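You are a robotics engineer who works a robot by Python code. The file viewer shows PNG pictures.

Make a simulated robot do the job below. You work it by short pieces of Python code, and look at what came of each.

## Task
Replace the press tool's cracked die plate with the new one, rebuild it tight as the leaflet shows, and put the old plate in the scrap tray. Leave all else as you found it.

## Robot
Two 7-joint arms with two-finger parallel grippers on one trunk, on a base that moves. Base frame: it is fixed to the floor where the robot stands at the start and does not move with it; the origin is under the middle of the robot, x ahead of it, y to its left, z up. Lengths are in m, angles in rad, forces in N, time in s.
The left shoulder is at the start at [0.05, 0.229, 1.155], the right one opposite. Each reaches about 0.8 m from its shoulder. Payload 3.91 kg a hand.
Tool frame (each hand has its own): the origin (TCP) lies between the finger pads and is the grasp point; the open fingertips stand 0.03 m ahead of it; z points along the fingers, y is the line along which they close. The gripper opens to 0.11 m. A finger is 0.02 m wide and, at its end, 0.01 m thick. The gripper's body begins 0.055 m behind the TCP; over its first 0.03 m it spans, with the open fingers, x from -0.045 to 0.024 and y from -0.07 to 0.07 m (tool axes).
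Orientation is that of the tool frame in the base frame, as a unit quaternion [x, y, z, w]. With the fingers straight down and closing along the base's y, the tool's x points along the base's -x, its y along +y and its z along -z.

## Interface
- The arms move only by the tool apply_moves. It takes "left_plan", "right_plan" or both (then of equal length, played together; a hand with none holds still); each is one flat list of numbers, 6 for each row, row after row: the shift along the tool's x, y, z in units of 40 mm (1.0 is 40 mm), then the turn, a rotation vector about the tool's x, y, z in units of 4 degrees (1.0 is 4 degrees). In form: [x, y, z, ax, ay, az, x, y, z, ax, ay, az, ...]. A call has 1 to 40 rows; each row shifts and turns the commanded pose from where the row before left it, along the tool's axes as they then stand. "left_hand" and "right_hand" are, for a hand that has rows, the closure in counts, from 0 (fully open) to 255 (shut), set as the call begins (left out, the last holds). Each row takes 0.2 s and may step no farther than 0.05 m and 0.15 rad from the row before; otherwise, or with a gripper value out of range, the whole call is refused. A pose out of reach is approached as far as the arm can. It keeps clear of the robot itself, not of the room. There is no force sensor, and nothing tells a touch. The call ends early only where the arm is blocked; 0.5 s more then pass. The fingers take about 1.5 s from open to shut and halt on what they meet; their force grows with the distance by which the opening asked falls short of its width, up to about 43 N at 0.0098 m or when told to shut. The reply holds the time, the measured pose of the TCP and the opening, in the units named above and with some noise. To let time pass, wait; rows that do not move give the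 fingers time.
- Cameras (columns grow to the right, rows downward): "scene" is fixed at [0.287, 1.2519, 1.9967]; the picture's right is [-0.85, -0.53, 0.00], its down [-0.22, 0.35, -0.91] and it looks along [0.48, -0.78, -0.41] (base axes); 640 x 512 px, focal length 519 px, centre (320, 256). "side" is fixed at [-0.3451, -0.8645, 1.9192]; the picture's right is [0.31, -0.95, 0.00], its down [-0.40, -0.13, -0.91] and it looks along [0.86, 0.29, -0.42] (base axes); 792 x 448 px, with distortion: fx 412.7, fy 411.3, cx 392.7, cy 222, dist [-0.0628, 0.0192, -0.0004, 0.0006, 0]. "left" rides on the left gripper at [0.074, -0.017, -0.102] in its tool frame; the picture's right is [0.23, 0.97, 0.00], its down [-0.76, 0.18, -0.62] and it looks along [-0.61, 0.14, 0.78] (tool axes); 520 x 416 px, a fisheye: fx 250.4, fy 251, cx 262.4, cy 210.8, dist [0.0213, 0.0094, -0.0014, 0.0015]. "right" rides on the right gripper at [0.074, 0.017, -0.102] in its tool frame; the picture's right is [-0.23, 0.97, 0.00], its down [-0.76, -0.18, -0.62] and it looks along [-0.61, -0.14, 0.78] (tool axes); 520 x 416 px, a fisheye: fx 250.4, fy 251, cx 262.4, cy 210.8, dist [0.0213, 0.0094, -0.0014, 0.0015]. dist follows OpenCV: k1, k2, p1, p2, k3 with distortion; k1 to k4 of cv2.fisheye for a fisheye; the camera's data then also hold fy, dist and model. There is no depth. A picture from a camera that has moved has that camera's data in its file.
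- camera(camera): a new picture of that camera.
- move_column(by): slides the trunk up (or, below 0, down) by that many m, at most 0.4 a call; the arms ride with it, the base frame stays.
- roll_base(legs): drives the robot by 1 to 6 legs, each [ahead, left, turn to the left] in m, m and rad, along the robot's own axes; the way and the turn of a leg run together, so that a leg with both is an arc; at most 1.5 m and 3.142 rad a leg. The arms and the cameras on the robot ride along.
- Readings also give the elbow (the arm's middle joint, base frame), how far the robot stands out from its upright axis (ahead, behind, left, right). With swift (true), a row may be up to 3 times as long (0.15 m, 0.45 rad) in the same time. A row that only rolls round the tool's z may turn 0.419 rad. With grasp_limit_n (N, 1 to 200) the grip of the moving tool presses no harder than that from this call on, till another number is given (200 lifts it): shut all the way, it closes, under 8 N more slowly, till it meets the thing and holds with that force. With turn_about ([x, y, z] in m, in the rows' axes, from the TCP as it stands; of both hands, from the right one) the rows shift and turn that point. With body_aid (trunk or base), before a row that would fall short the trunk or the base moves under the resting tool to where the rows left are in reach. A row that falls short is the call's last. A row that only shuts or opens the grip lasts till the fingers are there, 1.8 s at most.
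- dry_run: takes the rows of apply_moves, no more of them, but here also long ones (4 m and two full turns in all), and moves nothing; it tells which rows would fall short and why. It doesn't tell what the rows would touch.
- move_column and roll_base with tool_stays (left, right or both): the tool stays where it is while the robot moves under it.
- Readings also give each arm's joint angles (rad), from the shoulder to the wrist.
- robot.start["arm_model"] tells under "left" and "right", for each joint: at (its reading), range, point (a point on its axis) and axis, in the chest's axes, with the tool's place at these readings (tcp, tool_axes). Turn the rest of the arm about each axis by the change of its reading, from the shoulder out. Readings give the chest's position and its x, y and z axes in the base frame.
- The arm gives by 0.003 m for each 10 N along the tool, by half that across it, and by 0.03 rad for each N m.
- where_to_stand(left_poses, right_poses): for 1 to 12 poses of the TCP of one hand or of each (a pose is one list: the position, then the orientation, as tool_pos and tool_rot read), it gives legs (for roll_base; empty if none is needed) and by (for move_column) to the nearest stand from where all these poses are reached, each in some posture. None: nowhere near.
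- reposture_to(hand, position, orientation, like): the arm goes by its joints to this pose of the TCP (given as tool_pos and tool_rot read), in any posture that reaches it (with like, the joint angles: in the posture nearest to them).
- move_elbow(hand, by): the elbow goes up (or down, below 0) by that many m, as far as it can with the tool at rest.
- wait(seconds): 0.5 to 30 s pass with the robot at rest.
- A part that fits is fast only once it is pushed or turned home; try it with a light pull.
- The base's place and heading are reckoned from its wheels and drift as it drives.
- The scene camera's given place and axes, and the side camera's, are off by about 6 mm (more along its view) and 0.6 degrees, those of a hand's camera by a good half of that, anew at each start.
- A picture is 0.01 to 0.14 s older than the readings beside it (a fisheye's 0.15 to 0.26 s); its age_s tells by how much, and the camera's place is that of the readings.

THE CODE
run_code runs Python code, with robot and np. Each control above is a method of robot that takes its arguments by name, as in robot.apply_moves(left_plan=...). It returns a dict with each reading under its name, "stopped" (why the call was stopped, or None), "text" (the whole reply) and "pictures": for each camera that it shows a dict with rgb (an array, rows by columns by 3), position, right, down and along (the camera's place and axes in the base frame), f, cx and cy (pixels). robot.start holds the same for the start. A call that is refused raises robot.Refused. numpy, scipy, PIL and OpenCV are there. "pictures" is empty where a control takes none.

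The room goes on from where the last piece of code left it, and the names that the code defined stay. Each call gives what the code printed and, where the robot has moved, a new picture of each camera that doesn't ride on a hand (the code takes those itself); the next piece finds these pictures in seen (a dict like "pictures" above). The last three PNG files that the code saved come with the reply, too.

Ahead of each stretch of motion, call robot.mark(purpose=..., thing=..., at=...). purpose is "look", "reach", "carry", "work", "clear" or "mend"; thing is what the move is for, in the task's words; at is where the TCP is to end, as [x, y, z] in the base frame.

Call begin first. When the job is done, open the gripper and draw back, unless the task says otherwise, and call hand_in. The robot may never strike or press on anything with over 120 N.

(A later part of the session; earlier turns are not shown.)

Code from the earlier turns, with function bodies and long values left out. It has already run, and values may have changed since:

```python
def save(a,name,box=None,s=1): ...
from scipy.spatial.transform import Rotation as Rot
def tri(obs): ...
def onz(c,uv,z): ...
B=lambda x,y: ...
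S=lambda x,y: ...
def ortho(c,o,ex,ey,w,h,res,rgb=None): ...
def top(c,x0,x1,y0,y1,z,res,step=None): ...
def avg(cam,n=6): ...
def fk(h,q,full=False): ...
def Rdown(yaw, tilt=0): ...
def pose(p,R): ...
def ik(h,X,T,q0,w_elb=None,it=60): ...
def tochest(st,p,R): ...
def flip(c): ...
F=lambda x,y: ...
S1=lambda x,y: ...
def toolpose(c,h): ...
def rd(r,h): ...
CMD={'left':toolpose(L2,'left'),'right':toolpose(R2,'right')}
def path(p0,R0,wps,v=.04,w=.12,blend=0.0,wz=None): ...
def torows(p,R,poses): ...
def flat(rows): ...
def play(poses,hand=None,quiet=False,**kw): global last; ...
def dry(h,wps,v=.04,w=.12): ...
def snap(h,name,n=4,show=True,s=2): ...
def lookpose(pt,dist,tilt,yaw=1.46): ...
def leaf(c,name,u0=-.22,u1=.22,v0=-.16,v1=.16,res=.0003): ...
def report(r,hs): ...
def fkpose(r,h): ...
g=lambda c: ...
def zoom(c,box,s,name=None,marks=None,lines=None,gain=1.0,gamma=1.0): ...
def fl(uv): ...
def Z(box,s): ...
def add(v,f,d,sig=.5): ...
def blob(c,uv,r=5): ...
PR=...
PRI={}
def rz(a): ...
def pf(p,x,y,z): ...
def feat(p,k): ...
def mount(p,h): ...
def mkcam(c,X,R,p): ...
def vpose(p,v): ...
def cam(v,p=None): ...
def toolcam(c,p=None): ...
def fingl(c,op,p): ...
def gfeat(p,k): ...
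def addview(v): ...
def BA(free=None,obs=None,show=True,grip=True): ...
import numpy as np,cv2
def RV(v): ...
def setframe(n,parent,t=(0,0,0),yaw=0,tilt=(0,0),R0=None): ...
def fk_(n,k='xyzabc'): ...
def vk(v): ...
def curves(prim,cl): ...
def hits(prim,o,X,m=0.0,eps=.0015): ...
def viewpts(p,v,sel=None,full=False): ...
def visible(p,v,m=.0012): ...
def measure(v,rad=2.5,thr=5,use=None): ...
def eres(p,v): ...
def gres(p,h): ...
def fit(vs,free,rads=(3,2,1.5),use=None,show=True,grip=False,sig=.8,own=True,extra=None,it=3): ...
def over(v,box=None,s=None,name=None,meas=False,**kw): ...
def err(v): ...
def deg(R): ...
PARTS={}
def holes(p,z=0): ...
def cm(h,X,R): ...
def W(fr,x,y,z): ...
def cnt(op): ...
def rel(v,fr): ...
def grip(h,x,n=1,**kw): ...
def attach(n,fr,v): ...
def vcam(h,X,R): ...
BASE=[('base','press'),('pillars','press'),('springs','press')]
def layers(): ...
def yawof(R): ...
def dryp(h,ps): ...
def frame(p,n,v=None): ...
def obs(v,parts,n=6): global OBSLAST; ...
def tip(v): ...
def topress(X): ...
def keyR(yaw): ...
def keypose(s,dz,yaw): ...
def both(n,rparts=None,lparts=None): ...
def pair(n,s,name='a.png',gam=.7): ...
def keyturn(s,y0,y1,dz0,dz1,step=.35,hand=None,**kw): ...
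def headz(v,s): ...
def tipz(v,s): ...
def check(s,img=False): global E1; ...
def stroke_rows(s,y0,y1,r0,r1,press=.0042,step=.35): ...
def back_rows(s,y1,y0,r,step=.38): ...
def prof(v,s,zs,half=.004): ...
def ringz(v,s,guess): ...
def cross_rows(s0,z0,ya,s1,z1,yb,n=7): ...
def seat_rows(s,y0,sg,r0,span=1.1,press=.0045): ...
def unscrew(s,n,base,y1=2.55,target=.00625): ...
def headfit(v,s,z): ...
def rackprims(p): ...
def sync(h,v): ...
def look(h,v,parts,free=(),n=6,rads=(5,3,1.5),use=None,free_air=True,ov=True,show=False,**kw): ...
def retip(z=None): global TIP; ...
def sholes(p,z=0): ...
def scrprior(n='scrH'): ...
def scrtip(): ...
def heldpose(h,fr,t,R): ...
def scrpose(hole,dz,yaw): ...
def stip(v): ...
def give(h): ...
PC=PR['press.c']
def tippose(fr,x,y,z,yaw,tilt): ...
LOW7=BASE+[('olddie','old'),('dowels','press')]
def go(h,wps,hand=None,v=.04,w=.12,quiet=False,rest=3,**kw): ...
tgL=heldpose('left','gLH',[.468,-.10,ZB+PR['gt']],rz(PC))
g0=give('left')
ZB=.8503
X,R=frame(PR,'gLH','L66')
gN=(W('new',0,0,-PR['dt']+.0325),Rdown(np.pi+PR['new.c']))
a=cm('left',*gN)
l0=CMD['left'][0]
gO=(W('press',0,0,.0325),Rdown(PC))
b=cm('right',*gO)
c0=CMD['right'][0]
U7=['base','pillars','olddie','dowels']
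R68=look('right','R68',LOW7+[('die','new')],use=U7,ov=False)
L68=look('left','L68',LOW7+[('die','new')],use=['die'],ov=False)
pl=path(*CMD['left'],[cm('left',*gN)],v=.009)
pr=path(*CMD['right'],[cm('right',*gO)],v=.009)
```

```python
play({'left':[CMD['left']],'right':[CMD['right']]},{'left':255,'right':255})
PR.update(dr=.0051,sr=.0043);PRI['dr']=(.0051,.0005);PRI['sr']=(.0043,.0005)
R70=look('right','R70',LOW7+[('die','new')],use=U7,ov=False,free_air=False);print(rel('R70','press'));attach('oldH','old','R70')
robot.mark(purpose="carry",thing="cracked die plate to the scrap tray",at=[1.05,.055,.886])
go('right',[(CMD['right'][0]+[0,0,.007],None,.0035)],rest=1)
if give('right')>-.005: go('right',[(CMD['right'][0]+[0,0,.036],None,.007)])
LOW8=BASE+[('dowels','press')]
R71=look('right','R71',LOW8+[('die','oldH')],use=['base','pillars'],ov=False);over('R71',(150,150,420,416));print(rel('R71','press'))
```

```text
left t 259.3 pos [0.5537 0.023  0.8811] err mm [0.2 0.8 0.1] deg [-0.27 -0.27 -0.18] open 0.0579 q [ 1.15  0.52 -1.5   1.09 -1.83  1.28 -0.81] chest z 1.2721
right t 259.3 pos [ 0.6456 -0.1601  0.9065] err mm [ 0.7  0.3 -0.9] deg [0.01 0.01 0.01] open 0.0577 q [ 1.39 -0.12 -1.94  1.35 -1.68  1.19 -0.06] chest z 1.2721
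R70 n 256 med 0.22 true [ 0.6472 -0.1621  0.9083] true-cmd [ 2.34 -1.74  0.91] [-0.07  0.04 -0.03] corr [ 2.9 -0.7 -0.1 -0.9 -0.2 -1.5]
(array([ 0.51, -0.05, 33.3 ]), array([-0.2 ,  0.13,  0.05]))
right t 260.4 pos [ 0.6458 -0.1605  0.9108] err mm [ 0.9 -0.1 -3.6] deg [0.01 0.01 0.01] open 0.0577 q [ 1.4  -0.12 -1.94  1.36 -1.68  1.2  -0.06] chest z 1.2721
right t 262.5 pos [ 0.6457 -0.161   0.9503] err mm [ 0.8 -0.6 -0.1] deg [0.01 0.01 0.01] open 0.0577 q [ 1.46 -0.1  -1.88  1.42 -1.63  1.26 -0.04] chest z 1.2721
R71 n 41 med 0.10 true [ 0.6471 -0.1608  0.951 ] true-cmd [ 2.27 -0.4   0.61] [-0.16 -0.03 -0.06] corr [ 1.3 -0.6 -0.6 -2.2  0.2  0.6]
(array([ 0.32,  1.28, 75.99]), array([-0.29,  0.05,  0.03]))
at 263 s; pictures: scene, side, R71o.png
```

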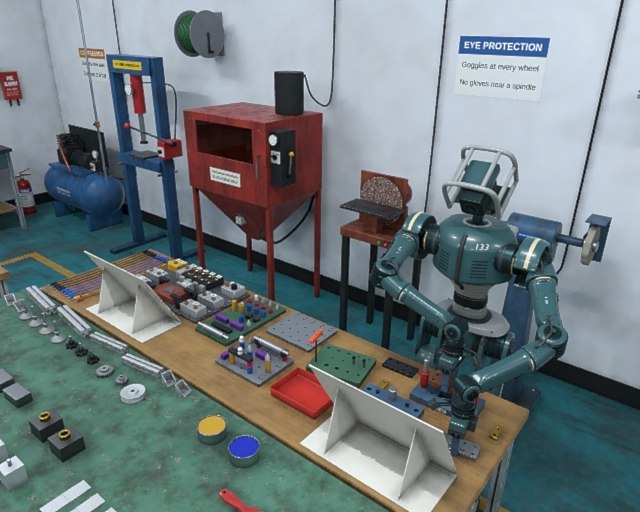

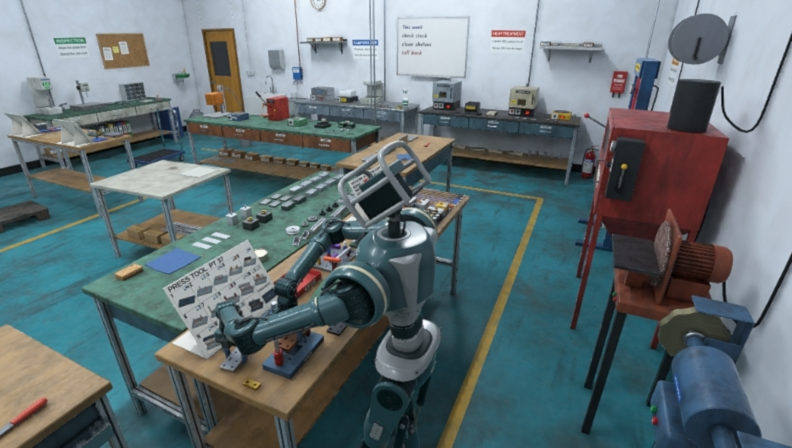

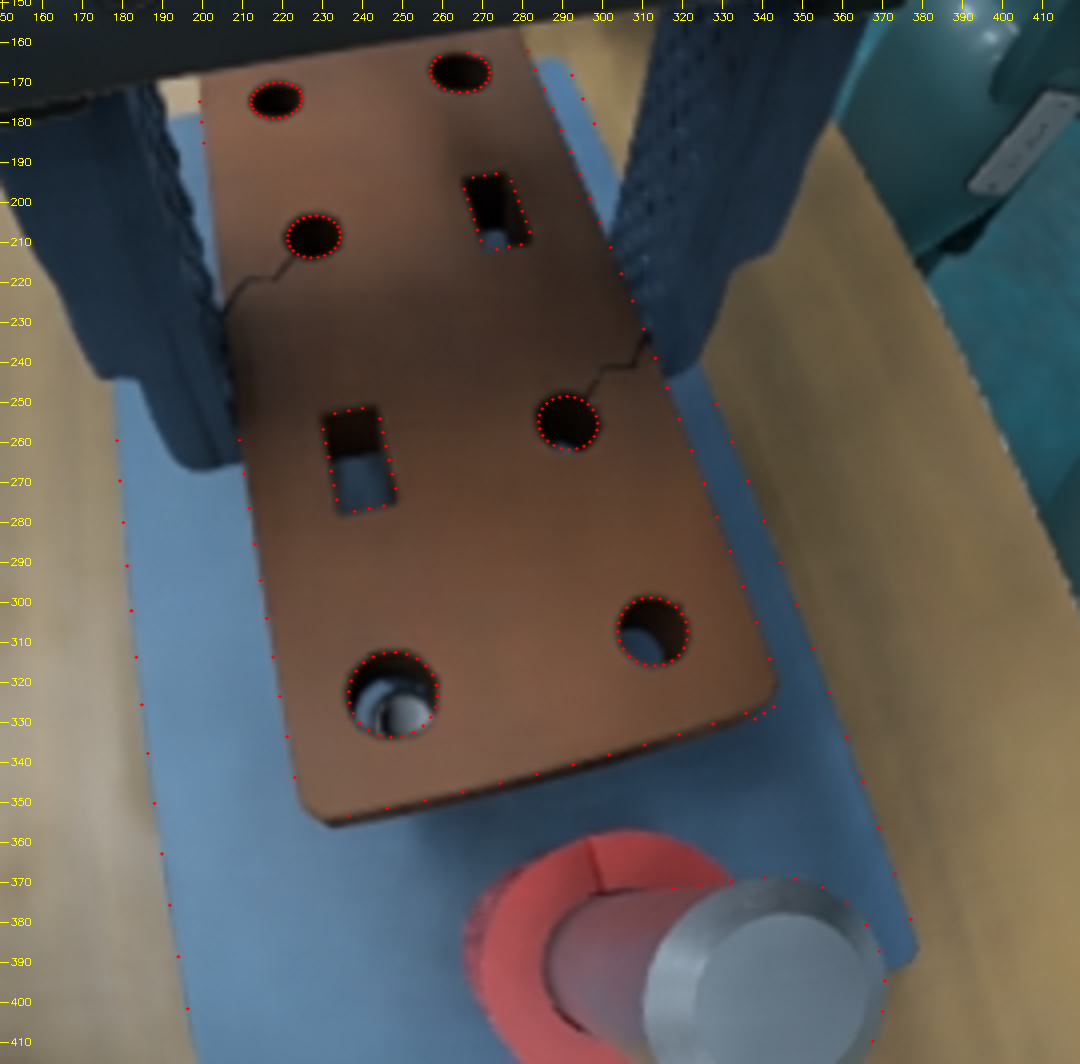

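```python
c0=CMD['right'][0]
for roll,pt in((0,[1.055,.056]),(4,[1.052,.054]),(7,[1.052,.054])):
    Rt=RV(np.radians(roll)*np.array([np.cos(-.12),np.sin(-.12),0]))@Rdown(-.12)
    p=np.array(pt+[.888])
    wps=[(c0+[0,0,.05],None,.025),(c0+[.012,.004,.085],None,.03),([.80,-.105,1.04],None),([1.0,.015,1.0],Rt),(p+[-.005,-.003,.06],Rt,.03),(p,Rt,.012)]
    print(roll,Rt[:,2]);dryp('right',path(*CMD['right'],wps))
```

```text
0 [ 0. -0. -1.]
22 right hand would fall short: row 19, 20, 21, 22 (row 19: the arm is stretched; short by 0.006 m and 0.0 rad; the last pose is in reach with the trunk moved by -0.05 m; with body_aid the robot looks for a place from which the rows are in reach)
4 [ 0.0084  0.0693 -0.9976]
22 every row is in reach
7 [ 0.0146  0.121  -0.9925]
22 every row is in reach
at 263 s; pictures: scene, side
```

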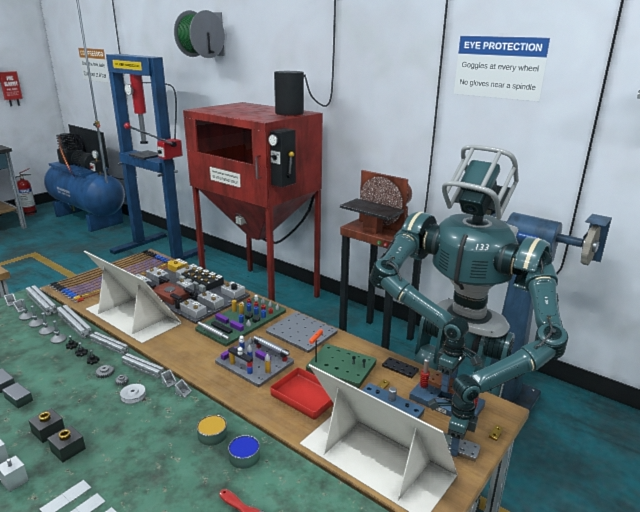

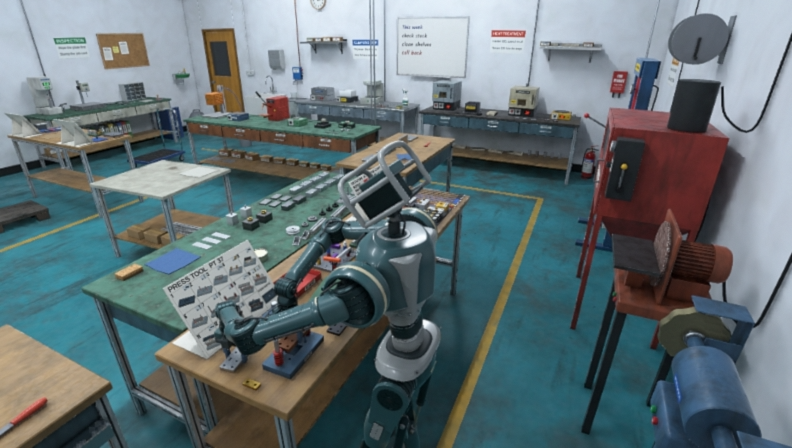

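```python
L70=look('left','L70',LOW8+[('die','new')],use=['die'],ov=False,free_air=False);print(rel('L70','new'));attach('newH','new','L70')
Rt=RV(np.radians(4.5)*np.array([np.cos(-.12),np.sin(-.12),0]))@Rdown(-.12);pT=np.array([1.053,.054,.888])
pr=path(*CMD['right'],[(c0+[0,0,.05],None,.025),(c0+[.012,.004,.085],None,.03),([.80,-.105,1.04],None),([1.0,.015,1.0],Rt),(pT+[-.003,-.002,.065],Rt,.03),(pT+[0,0,.04],Rt,.015)])
tN=heldpose('left','newH',W('press',0,0,.042+PR['dt']),rz(PC));l0=CMD['left'][0]
ey=rz(PC)[:,1]
pl=[CMD['left']]*3+path(*CMD['left'],[(l0+[0,0,.02],None,.01),(l0+[.012,-.008,.06],None,.022),(tN[0]+ey*.125+[-.025,0,.014],tN[1],.028),(tN[0]+ey*.075+[0,0,.014],tN[1],.025),(tN[0]+ey*.015+[0,0,.008],tN[1],.02),(tN[0],tN[1],.008)])
print(len(pr),len(pl))
n=max(len(pr),len(pl))+3
play({'right':pr+[pr[-1]]*(n-len(pr)),'left':pl})
R72=snap('right','R72',4)
L72=look('left','L72',LOW8+[('die','newH')],use=['base','pillars'],ov=False);over('L72',(100,150,370,416));print(rel('L72','press'))
```

```text
L70 n 209 med 0.26 true [0.5551 0.0197 0.8821] true-cmd [ 1.64 -2.48  1.14] [-0.22 -0.26  0.19] corr [ 2.4 -3.3 -0.4 -0.6 -2.   2.2]
(array([ 0.1 , -0.25, 16.3 ]), array([  -0.04,    0.22, -179.96]))
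19 19
right t 267.8 pos [1.0533 0.0543 0.9271] err mm [ 0.3  0.3 -0.9] deg [-0.14 -0.07  0.22] open 0.0577 q [ 1.34  0.35 -1.73  0.55 -1.5   1.18 -1.35] chest z 1.2809
left t 267.8 pos [ 0.6445 -0.1594  0.95  ] err mm [-0.4  0.6  1.8] deg [-0.51  0.16  0.22] open 0.0579 q [ 1.16  0.62 -1.56  1.92 -1.96  1.48 -0.23] chest z 1.2809
R72 cam-tool [1.0528 0.0551 0.9286] vs cmd mm [-0.2  1.1  0.6] deg [-0.15 -0.16  0.05]
L72 n 36 med 0.24 true [ 0.6452 -0.1601  0.9504] true-cmd [ 0.35 -0.1   2.23] [-0.16  0.02  0.31] corr [ 1.7 -1.   1.7  5.7 -0.9 -0.6]
(array([-1.64,  1.74, 75.43]), array([   0.2 ,    0.24, -179.7 ]))
at 268 s; pictures: scene, side, R72.png, L72o.png
```

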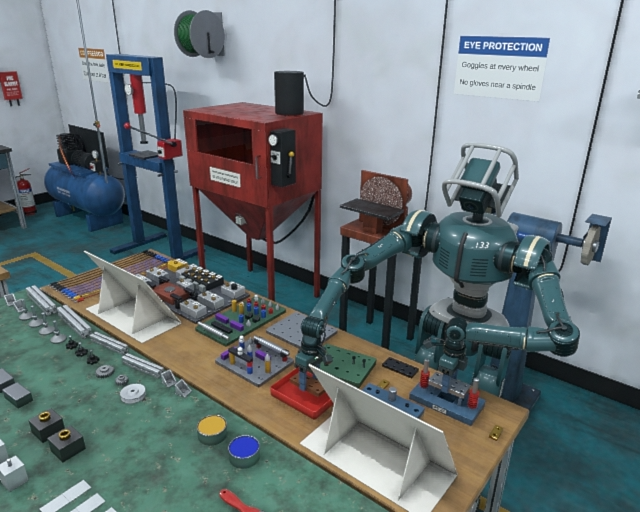

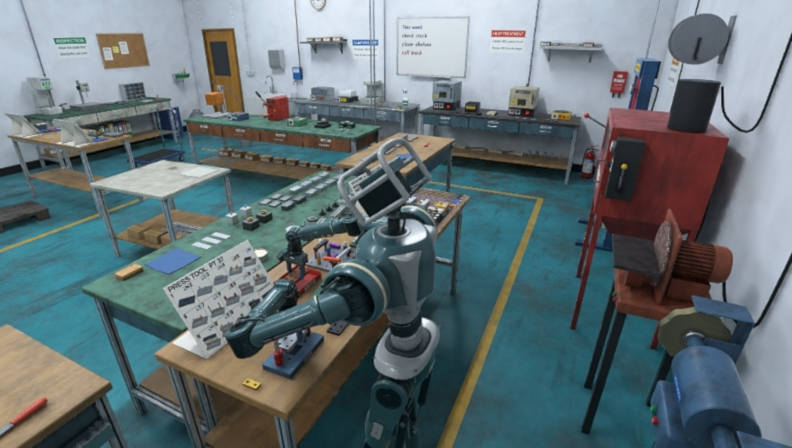

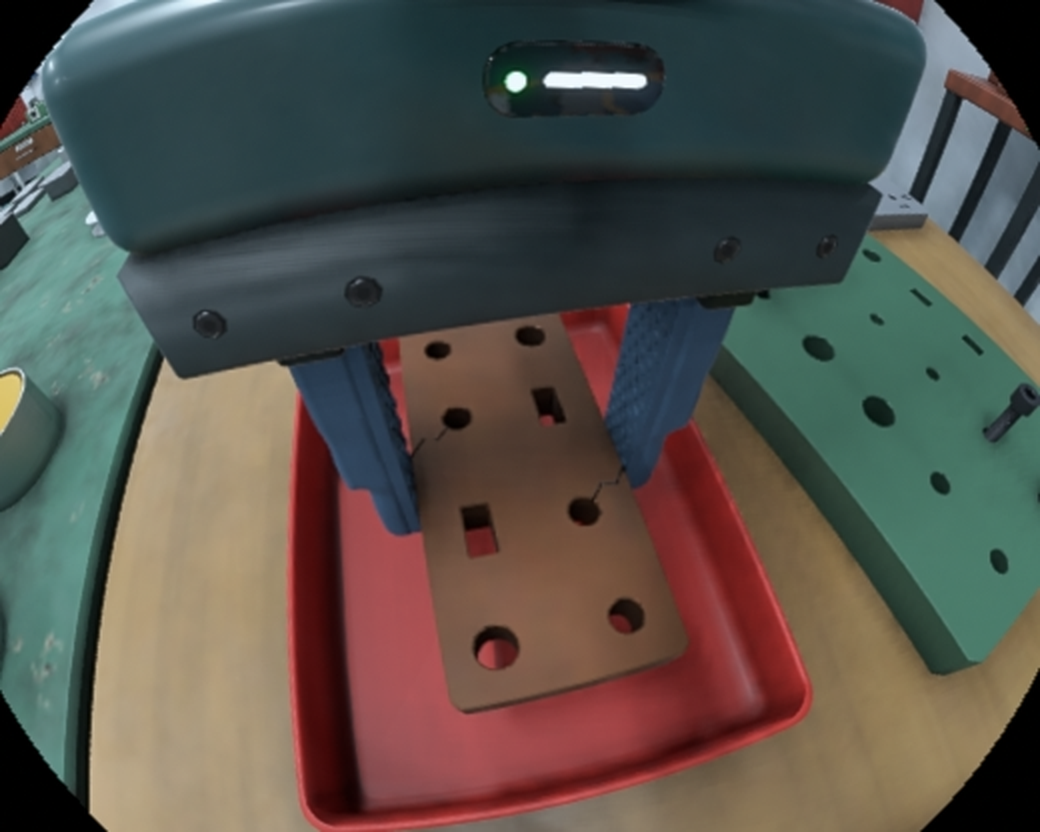

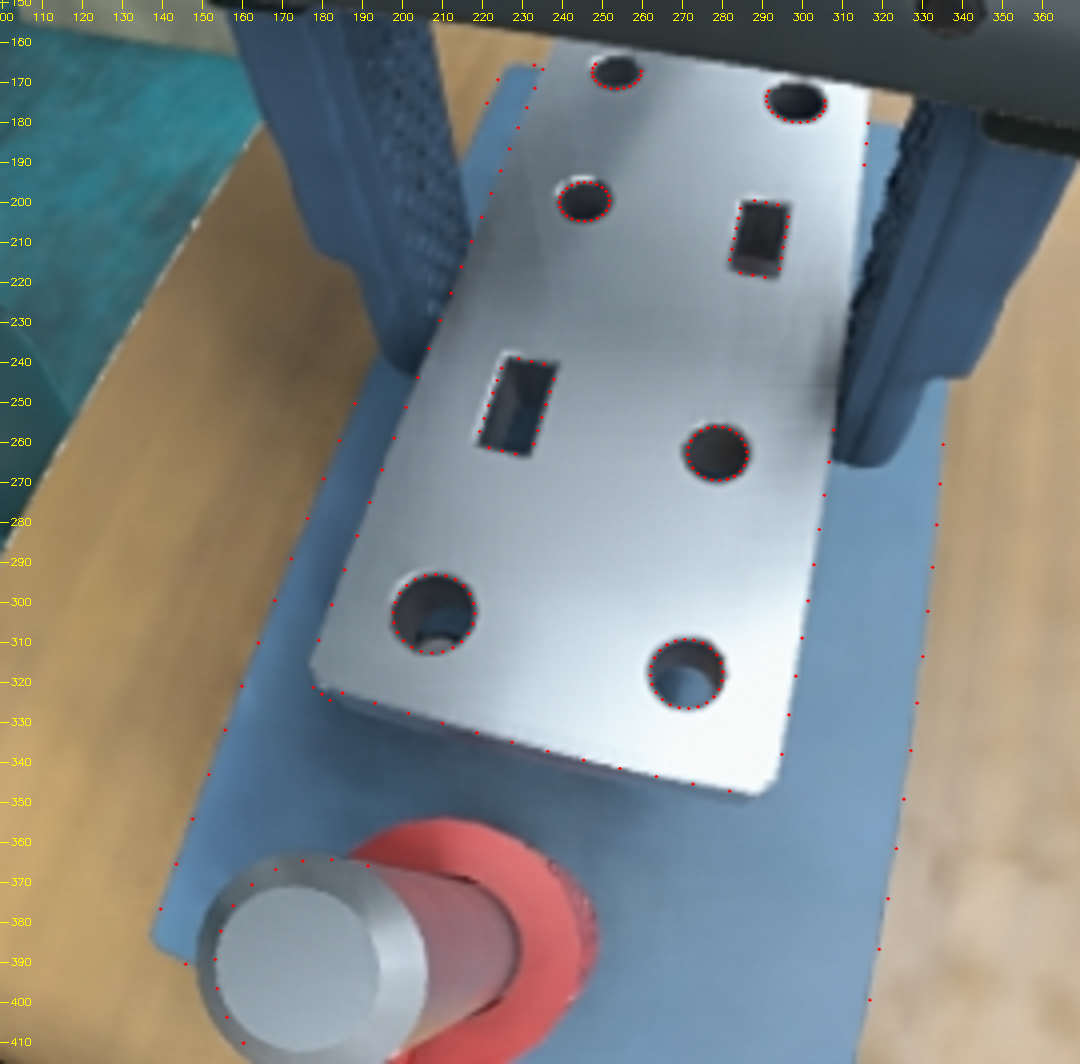

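```python
R72['parts']=[('rack','rack')];R72['tp']=toolpose(R72,'right');addview('R72')
print([onz(cam('R72'),F(*u),.886).round(3) for u in((808,700),(690,420),(300,400),(300,810))])
go('right',[(pT+[0,0,.008],Rt,.012),(pT+[0,0,.002],Rt,.004)],rest=1)
g0=give('right')
go('right',[(pT+[0,0,-.003],Rt,.0025)],rest=2);print(give('right')-g0)
R73=snap('right','R73',3)
```

```text
[array([0.959, 0.004, 0.886]), array([ 1.06 , -0.011,  0.886]), array([1.128, 0.125, 0.886]), array([0.981, 0.147, 0.886])]
right t 269.3 pos [1.0532 0.0544 0.8905] err mm [0.2 0.4 0.5] deg [-0.14 -0.07  0.22] open 0.0577 q [ 1.26  0.23 -1.71  0.32 -1.48  1.14 -1.47] chest z 1.2809
right t 270.6 pos [1.0528 0.0536 0.8883] err mm [-0.2 -0.4  3.3] deg [-0.24  0.16  0.23] open 0.0577 q [ 1.25  0.2  -1.7   0.25 -1.46  1.14 -1.51] chest z 1.2809
0.0028000000000000247
R73 cam-tool [1.0521 0.0548 0.8901] vs cmd mm [-0.9  0.8  5.1] deg [-0.24  0.1  -0.01]
at 271 s; pictures: scene, side, R73.png
```

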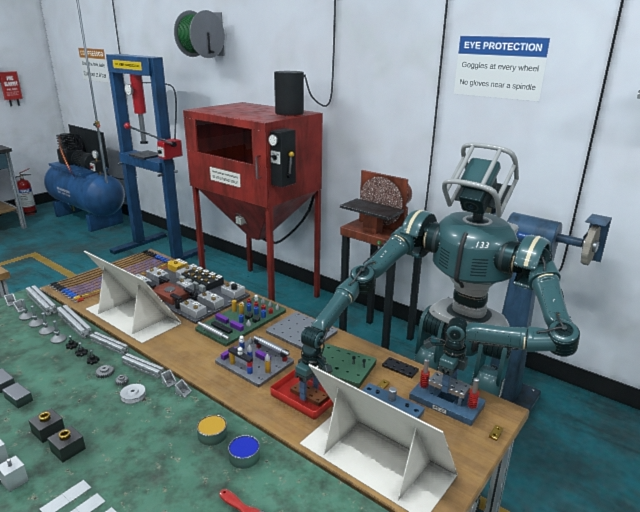

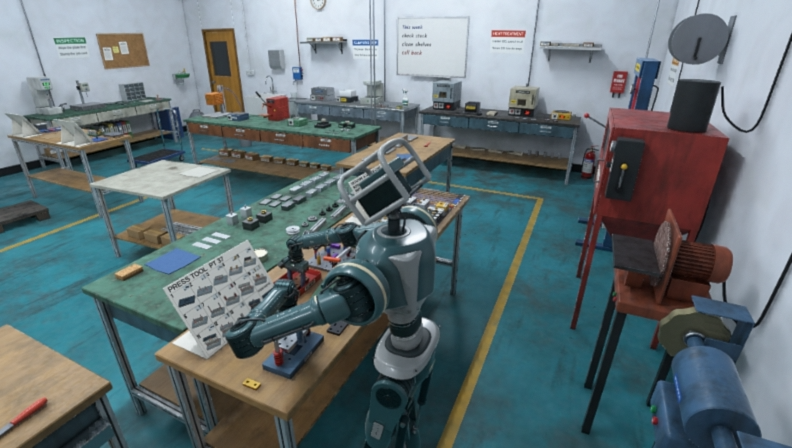

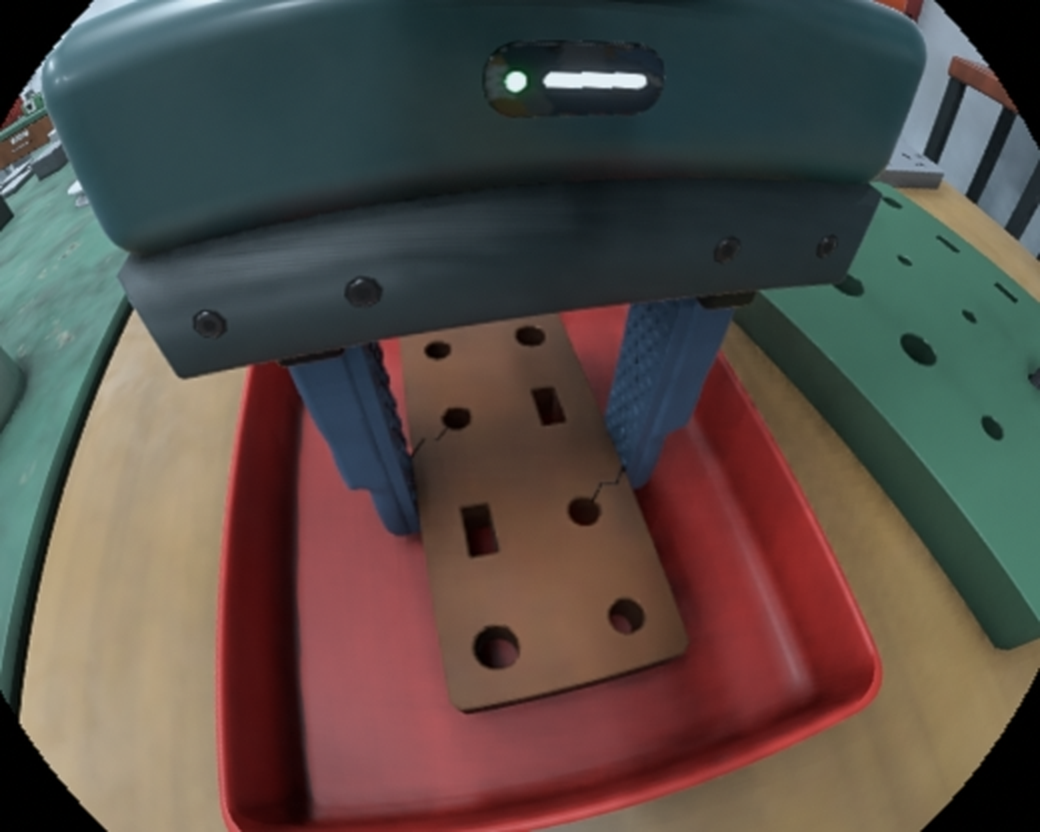

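```python
robot.mark(purpose="clear",thing="cracked die plate",at=[.85,-.21,.93])
go('right',[(CMD['right'][0]+[0,0,.0025],None)],hand=cnt(.071),rest=2,quiet=True)
c0=CMD['right'][0]
OBR=(np.array([.848,-.205,.93]),Rdown(1.15)@Rot.from_euler('x',np.radians(-22)).as_matrix())
go('right',[(c0+[0,-.002,.03],None,.015),(c0+[-.01,-.015,.075],None,.03)],rest=0,quiet=True)
R74=snap('right','R74',2)
go('right',[([.92,-.13,.985],Rdown(.7)@Rot.from_euler('x',np.radians(-12)).as_matrix()),(OBR[0],OBR[1],.025)])
PR.update(ptr=.0053,pch=.0026,dtr=.0036)
PARTS['pillars']=lambda p:[q for s in(-1,1) for q in(('cyl',s*p['pil'],0,0,p['ph']-p['pch'],p['pr'],'s'),('hole',s*p['pil'],0,p['ph'],p['ptr']))]
R75=look('right','R75',LOW8+[('die','newH@L72')],use=['base','pillars','dowels'],ov=False);over('R75',(0,200,260,416),5,gamma=.8)
```

```text
R74 cam-tool [1.0423 0.0398 0.9631] vs cmd mm [-0.7  0.8  0.6] deg [-0.02 -0.19  0.07]
right t 276.7 pos [ 0.8475 -0.2055  0.9278] err mm [-0.5 -0.5 -2.2] deg [-0.06 -0.39 -0.18] open 0.0709 q [ 1.35  0.8  -1.94  2.1  -2.07  0.83 -1.38] chest z 1.2759
R75 n 95 med 0.21 true [ 0.8478 -0.2054  0.9282] true-cmd [-0.2  -0.37 -1.8 ] [-0.08 -0.44 -0.2 ] corr [ 0.4 -0.5 -1.4  0.6 -3.2  1.7]
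at 277 s; pictures: scene, side, R74.png, R75o.png
```

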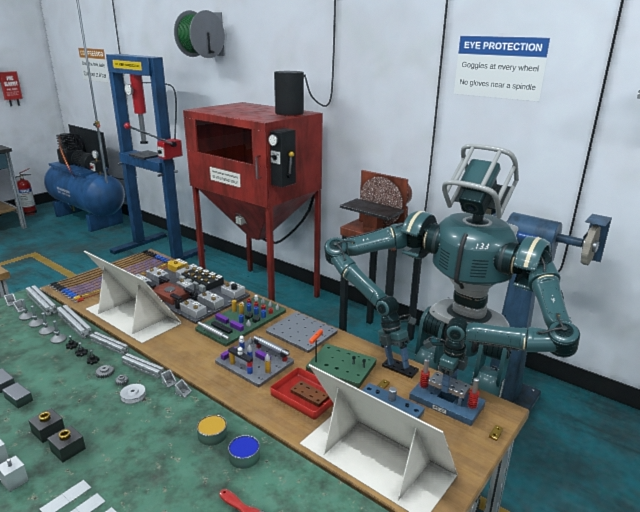

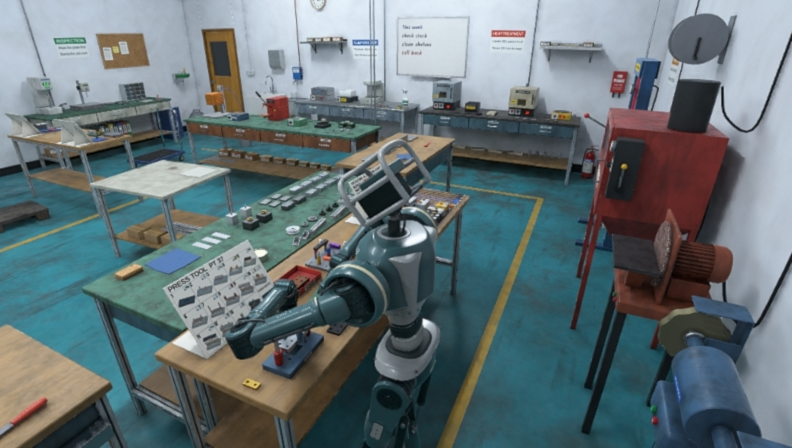

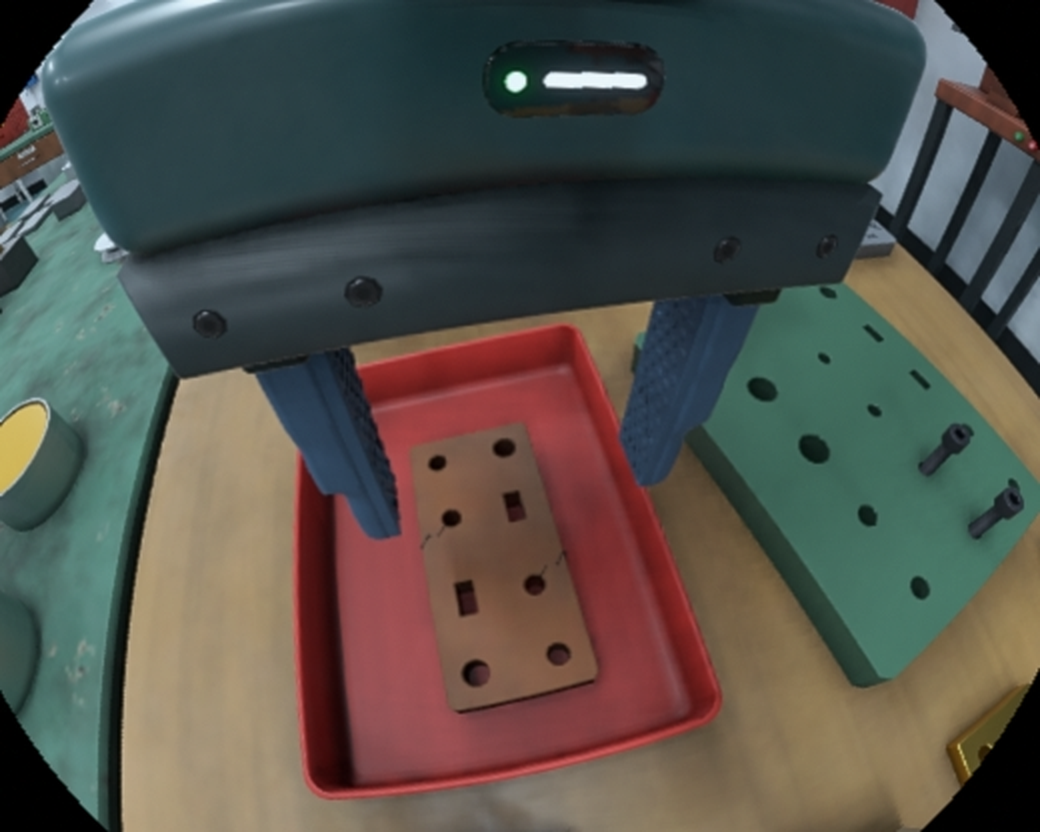

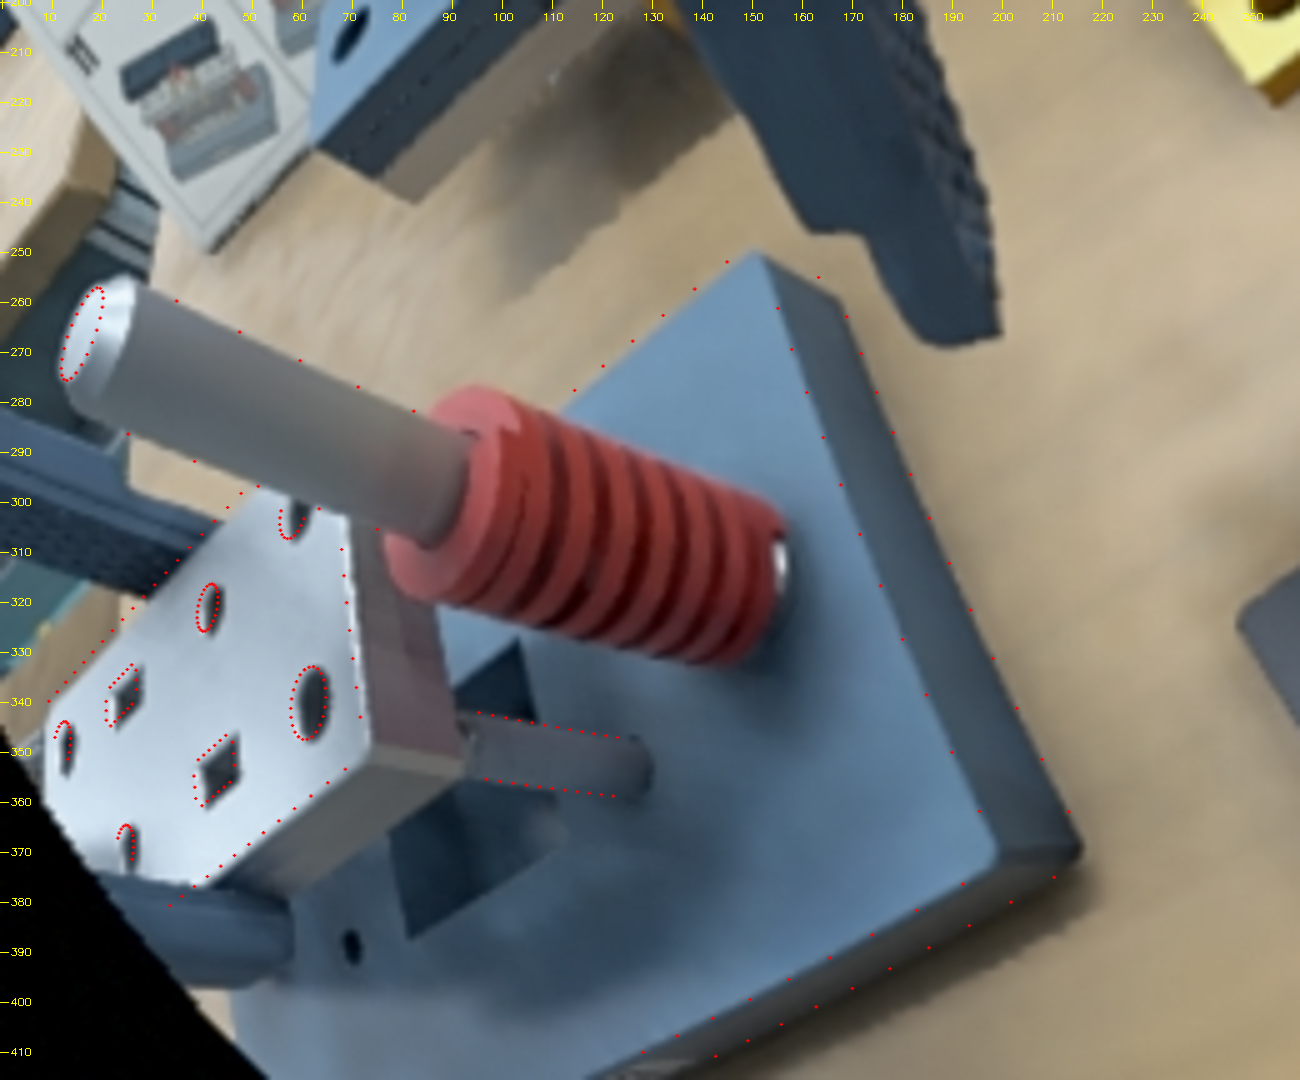

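```python
import inspect
c=look('left','L76',LOW8+[('die','newH')],free=fk_('newH','xyzc'),use=['base','pillars','die'],n=10)
print(rel('L76','press'))
t,Q=frame(PR,'newH','L76');print('plate in press',topress(t)*1e3,deg(rz(PC).T@Q))
print([round(PR[k]*1e3,2) for k in fk_('newH')])
c=look('right','R76',LOW8+[('die','newH@L76')],use=['base','pillars'],n=10)
```

```text
L76 n 261 med 0.28 true [ 0.645  -0.1599  0.9497] true-cmd [ 0.92 -0.59  0.35] [-0.16  0.08  0.18] corr [ 1.1  0.3 -0.2 -3.6  2.7  1.9]
(array([-1.95,  1.96, 74.73]), array([   0.7 ,    0.12, -179.55]))
plate in press [-2.1149  2.0345 58.3876] [-0.7443  0.0929  0.3508]
[-0.2, -0.28, 16.34, 0.0, 0.0, 1.0]
R76 n 79 med 0.18 true [ 0.8478 -0.2054  0.9282] true-cmd [ 0.36 -0.19 -0.51] [-0.02 -0.09  0.06] corr [ 0.4 -0.5 -1.4  0.1 -2.7  2.3]
at 277 s; pictures: L76o.png, R76o.png
```

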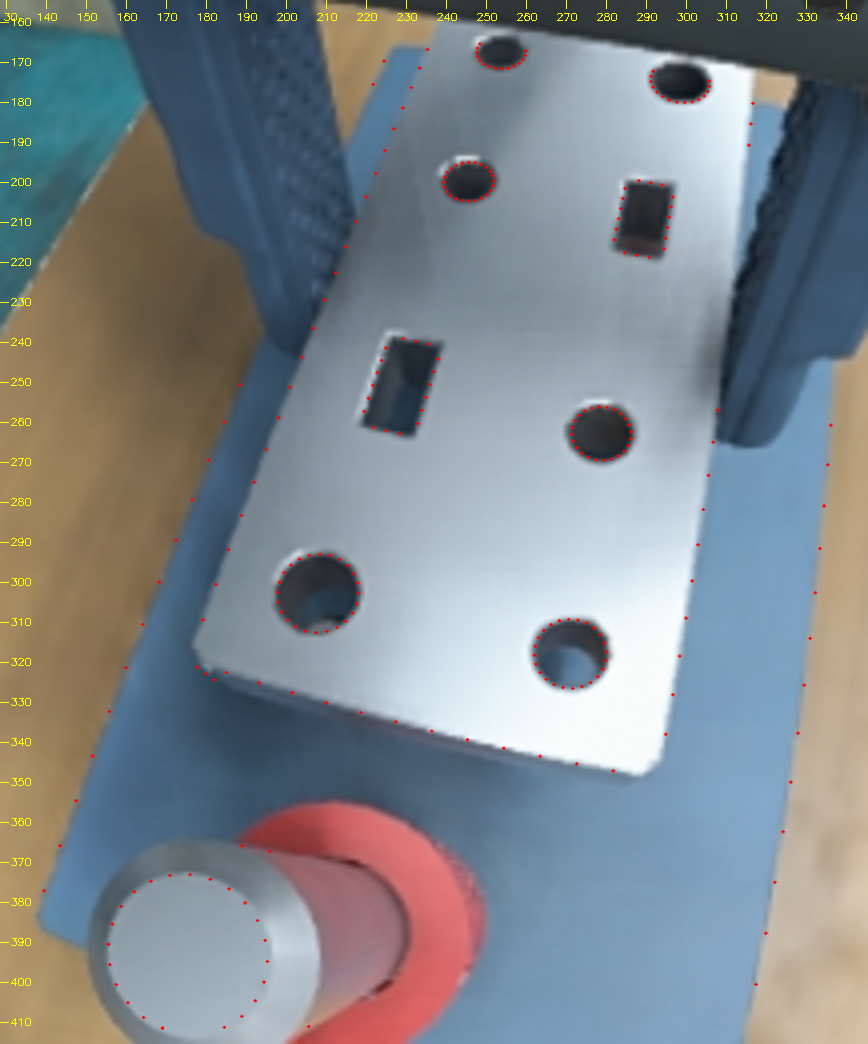

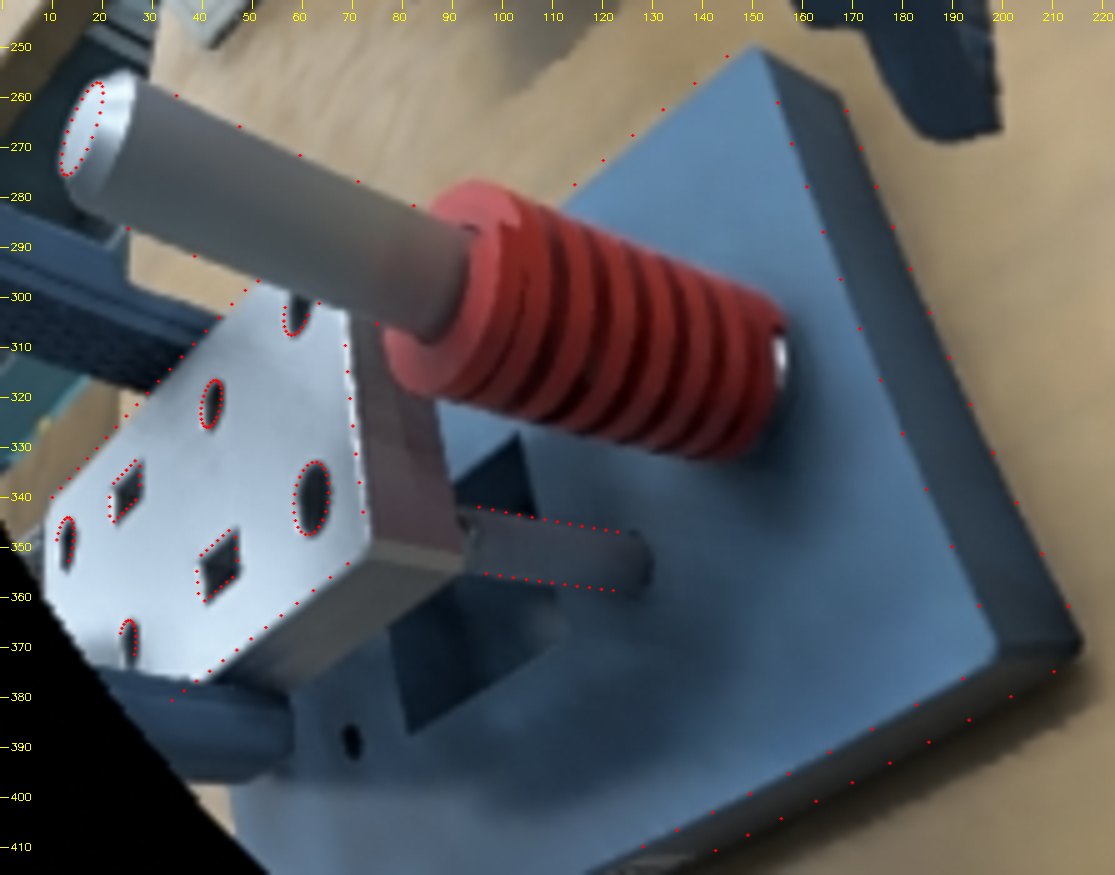

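```python
keep={k:PR[k] for k in PR}
fit(['L76','R76'],fk_('newH','xyzabc'),rads=(3,2,1.5),use=['base','pillars','die'],show=False)
t,Q=frame(PR,'newH','L76');print('plate in press',topress(t)*1e3,deg(rz(PC).T@Q))
print([round(PR[k]*1e3,2) for k in fk_('newH')],[round(PR[k]*1e3,2) for k in vk('L76')],[round(PR[k]*1e3,2) for k in vk('R76')])
over('R76')
```

```text
plate in press [-2.0263  1.8804 57.8644] [-0.7691  0.1287  0.4141]
[-0.24, -0.25, 16.46, -1.43, -2.5, 0.99] [1.19, 0.17, -0.58, -2.81, 0.71, 3.01] [0.42, -0.7, -1.47, 0.61, -1.71, 1.36]
at 277 s; pictures: R76o.png
```

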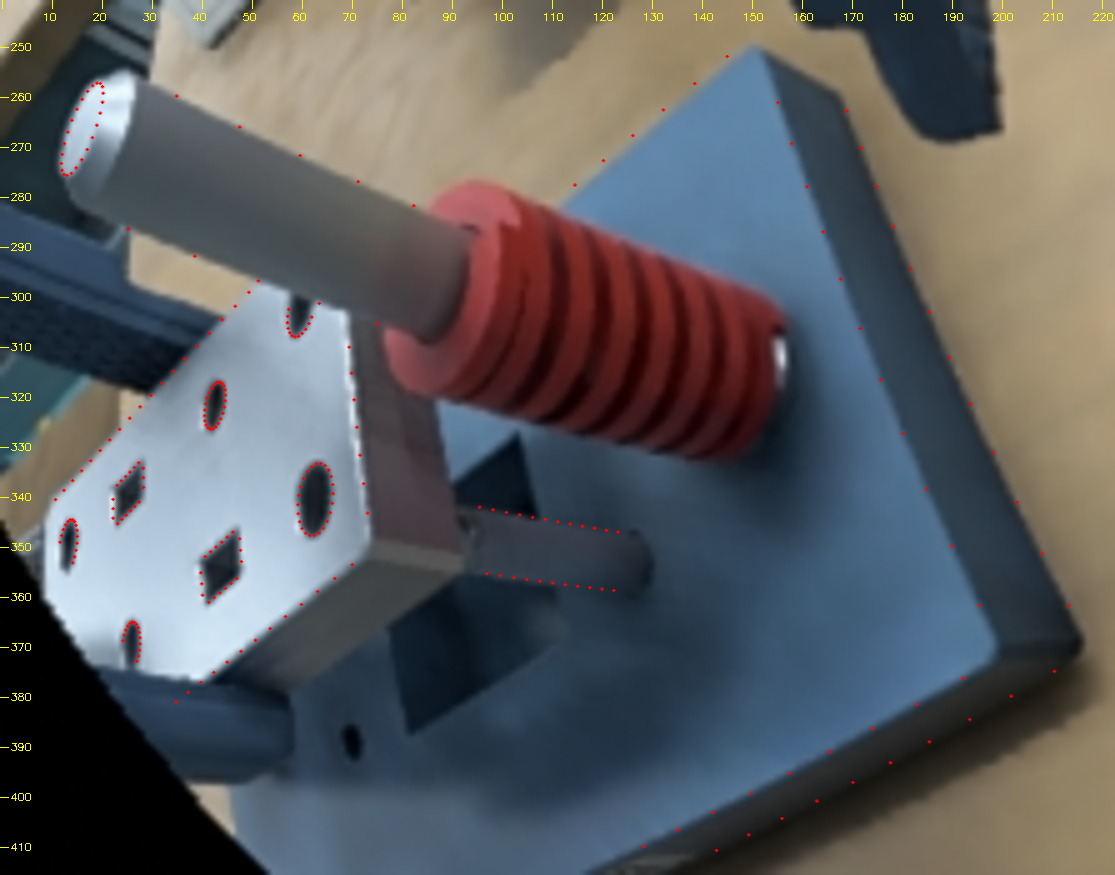

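```python
sync('left','L76')
def diepose(dz): return heldpose('left','newH',W('press',0,0,dz+PR['dt']),rz(PC))
p,R=diepose(0)
robot.mark(purpose='carry',thing='new die plate',at=[float(x) for x in p])
go('left',[diepose(.0378)],v=.004,w=.01)
c=look('left','L77',LOW8+[('die','newH')],use=['base','pillars'],n=10,ov=False)
c=look('right','R77',LOW8+[('die','newH@L77')],use=['base','pillars'],n=10,ov=False)
fit(['L77','R77'],[],rads=(3,2,1.5),use=['base','pillars','die'],show=False)
t,Q=frame(PR,'newH','L77');print('plate in press',topress(t)*1e3,deg(rz(PC).T@Q))
over('L77');over('R77')
```

```text
left t 277.8 pos [ 0.6451 -0.1615  0.9455] err mm [-0.3  0.1  0.7] deg [-0.01  0.07 -0.04] open 0.0579 q [ 1.16  0.61 -1.56  1.94 -1.97  1.47 -0.22] chest z 1.2759
L77 n 48 med 0.28 true [ 0.6468 -0.1628  0.9461] true-cmd [ 1.37 -1.19  1.32] [-0.3   0.19  0.04] corr [ 1.5 -0.4  0.2 -4.   1.8  2.2]
R77 n 78 med 0.16 true [ 0.8482 -0.205   0.9284] true-cmd [ 0.71  0.19 -0.3 ] [-0.04 -0.08 -0.03] corr [ 0.5 -0.4 -1.3 -0.4 -2.3  1.7]
plate in press [ 0.1219 -0.6853 54.177 ] [-0.107  -0.0118 -0.0991]
at 278 s; pictures: scene, side, L77o.png, R77o.png
```

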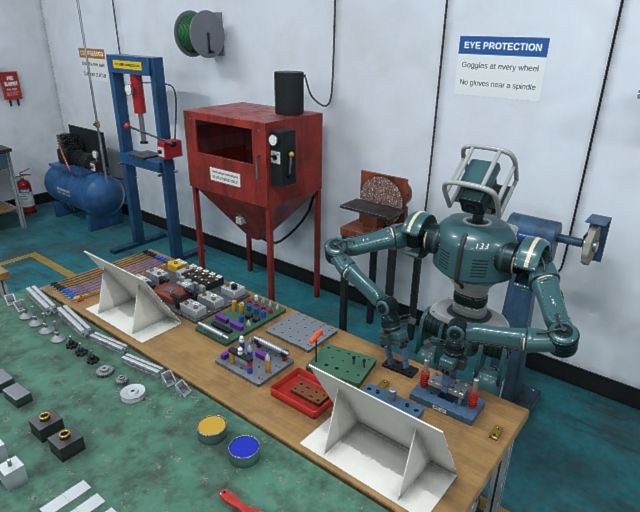

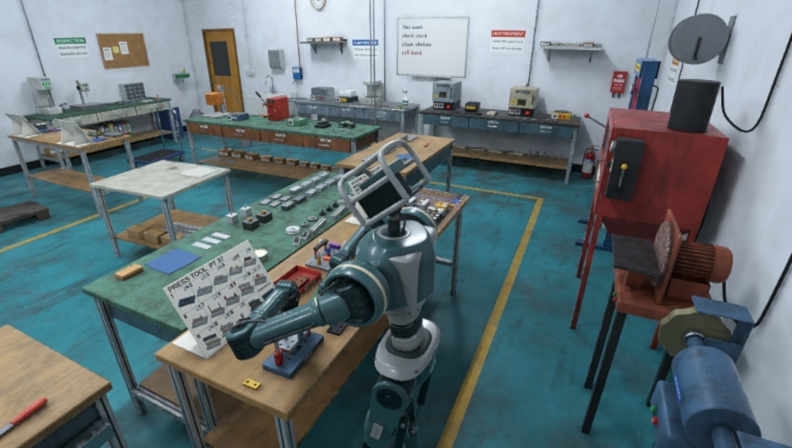

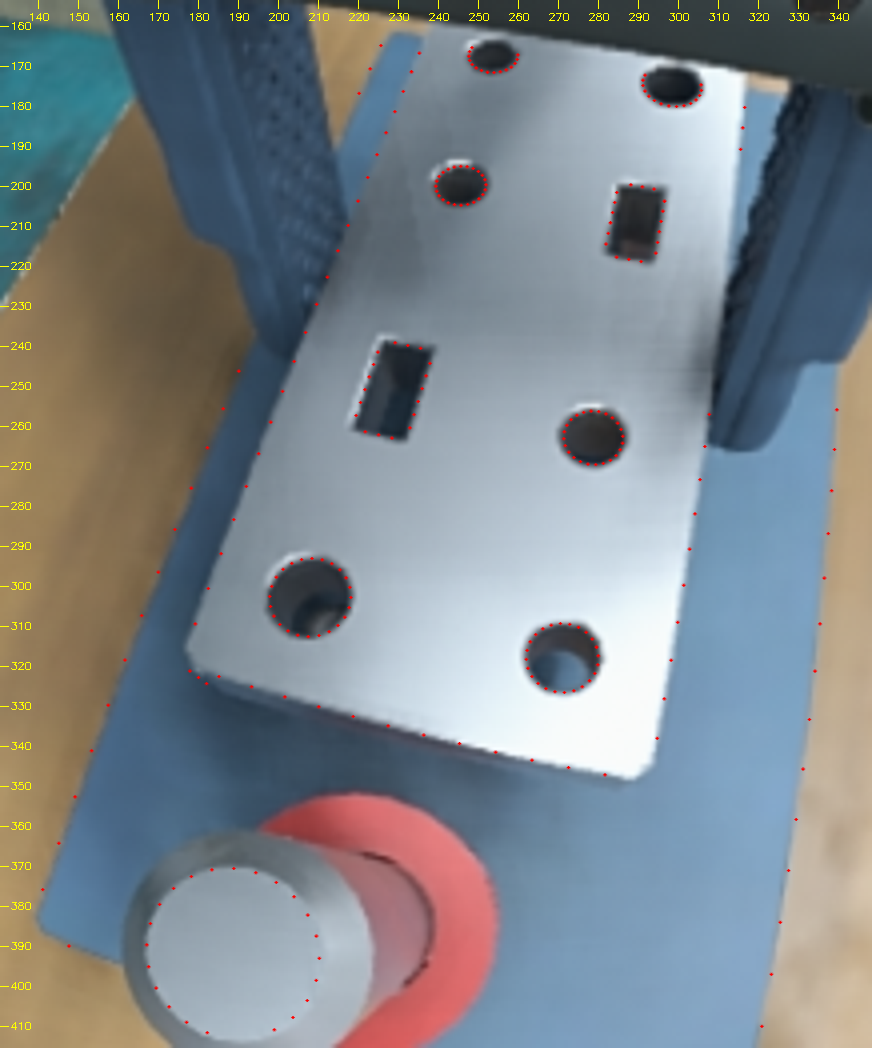

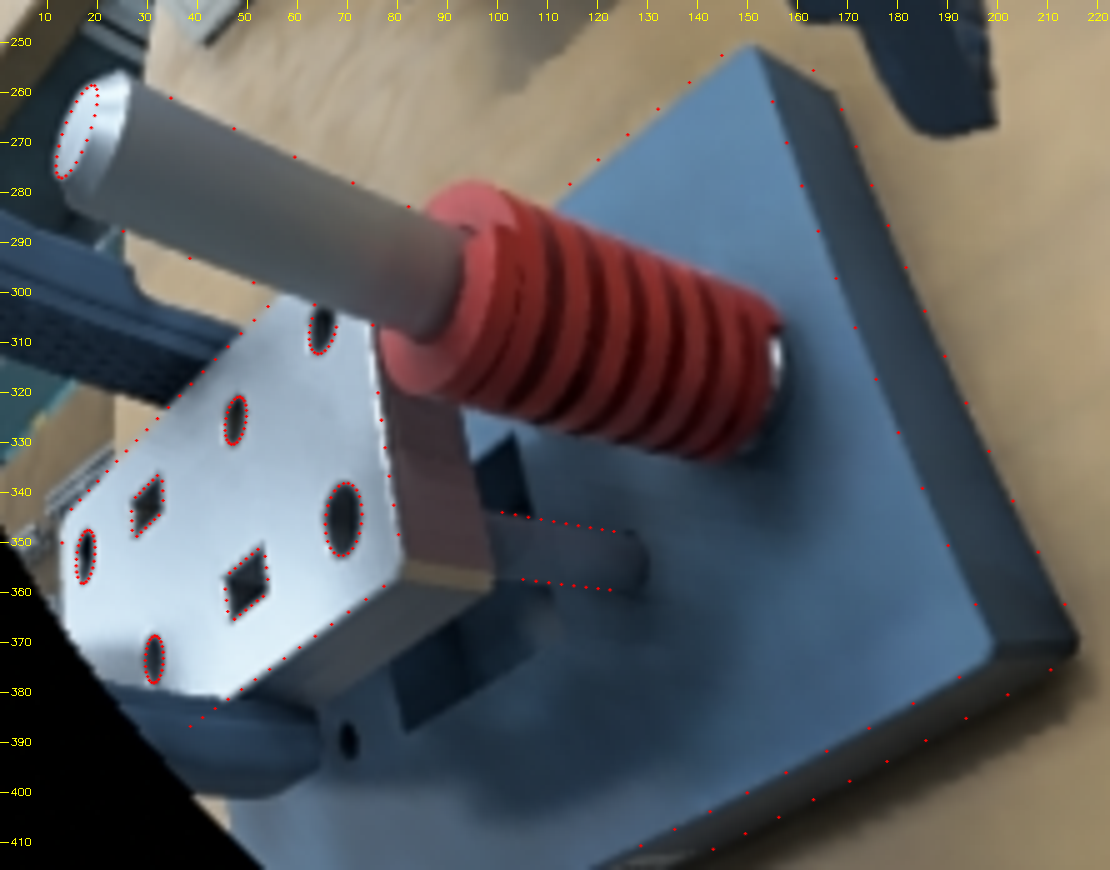

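```python
sync('left','L77')
go('left',[diepose(.037),diepose(.029)],v=.002,w=.01,rest=2)
print('give',give('left'))
c=look('left','L78',LOW8+[('die','newH')],use=['base','pillars'],n=8,ov=False,free_air=False)
t,Q=frame(PR,'newH','L78');print('plate in press',topress(t)*1e3,deg(rz(PC).T@Q))
over('L78')
```

```text
left t 279.5 pos [ 0.6463 -0.1603  0.9371] err mm [1.2 1.  0.7] deg [-0.06  0.01 -0.03] open 0.0579 q [ 1.15  0.61 -1.57  1.92 -1.98  1.46 -0.23] chest z 1.2759
give 0.0006525898809246478
L78 n 48 med 0.44 true [ 0.6472 -0.1618  0.9372] true-cmd [ 2.1  -0.51  0.72] [-0.31  0.08  0.03] corr [ 0.9 -0.7  0.4 -3.1  2.2  0.5]
plate in press [ 0.3486  0.4952 45.6926] [-0.1349  0.0821 -0.1793]
at 280 s; pictures: scene, side, L78o.png
```

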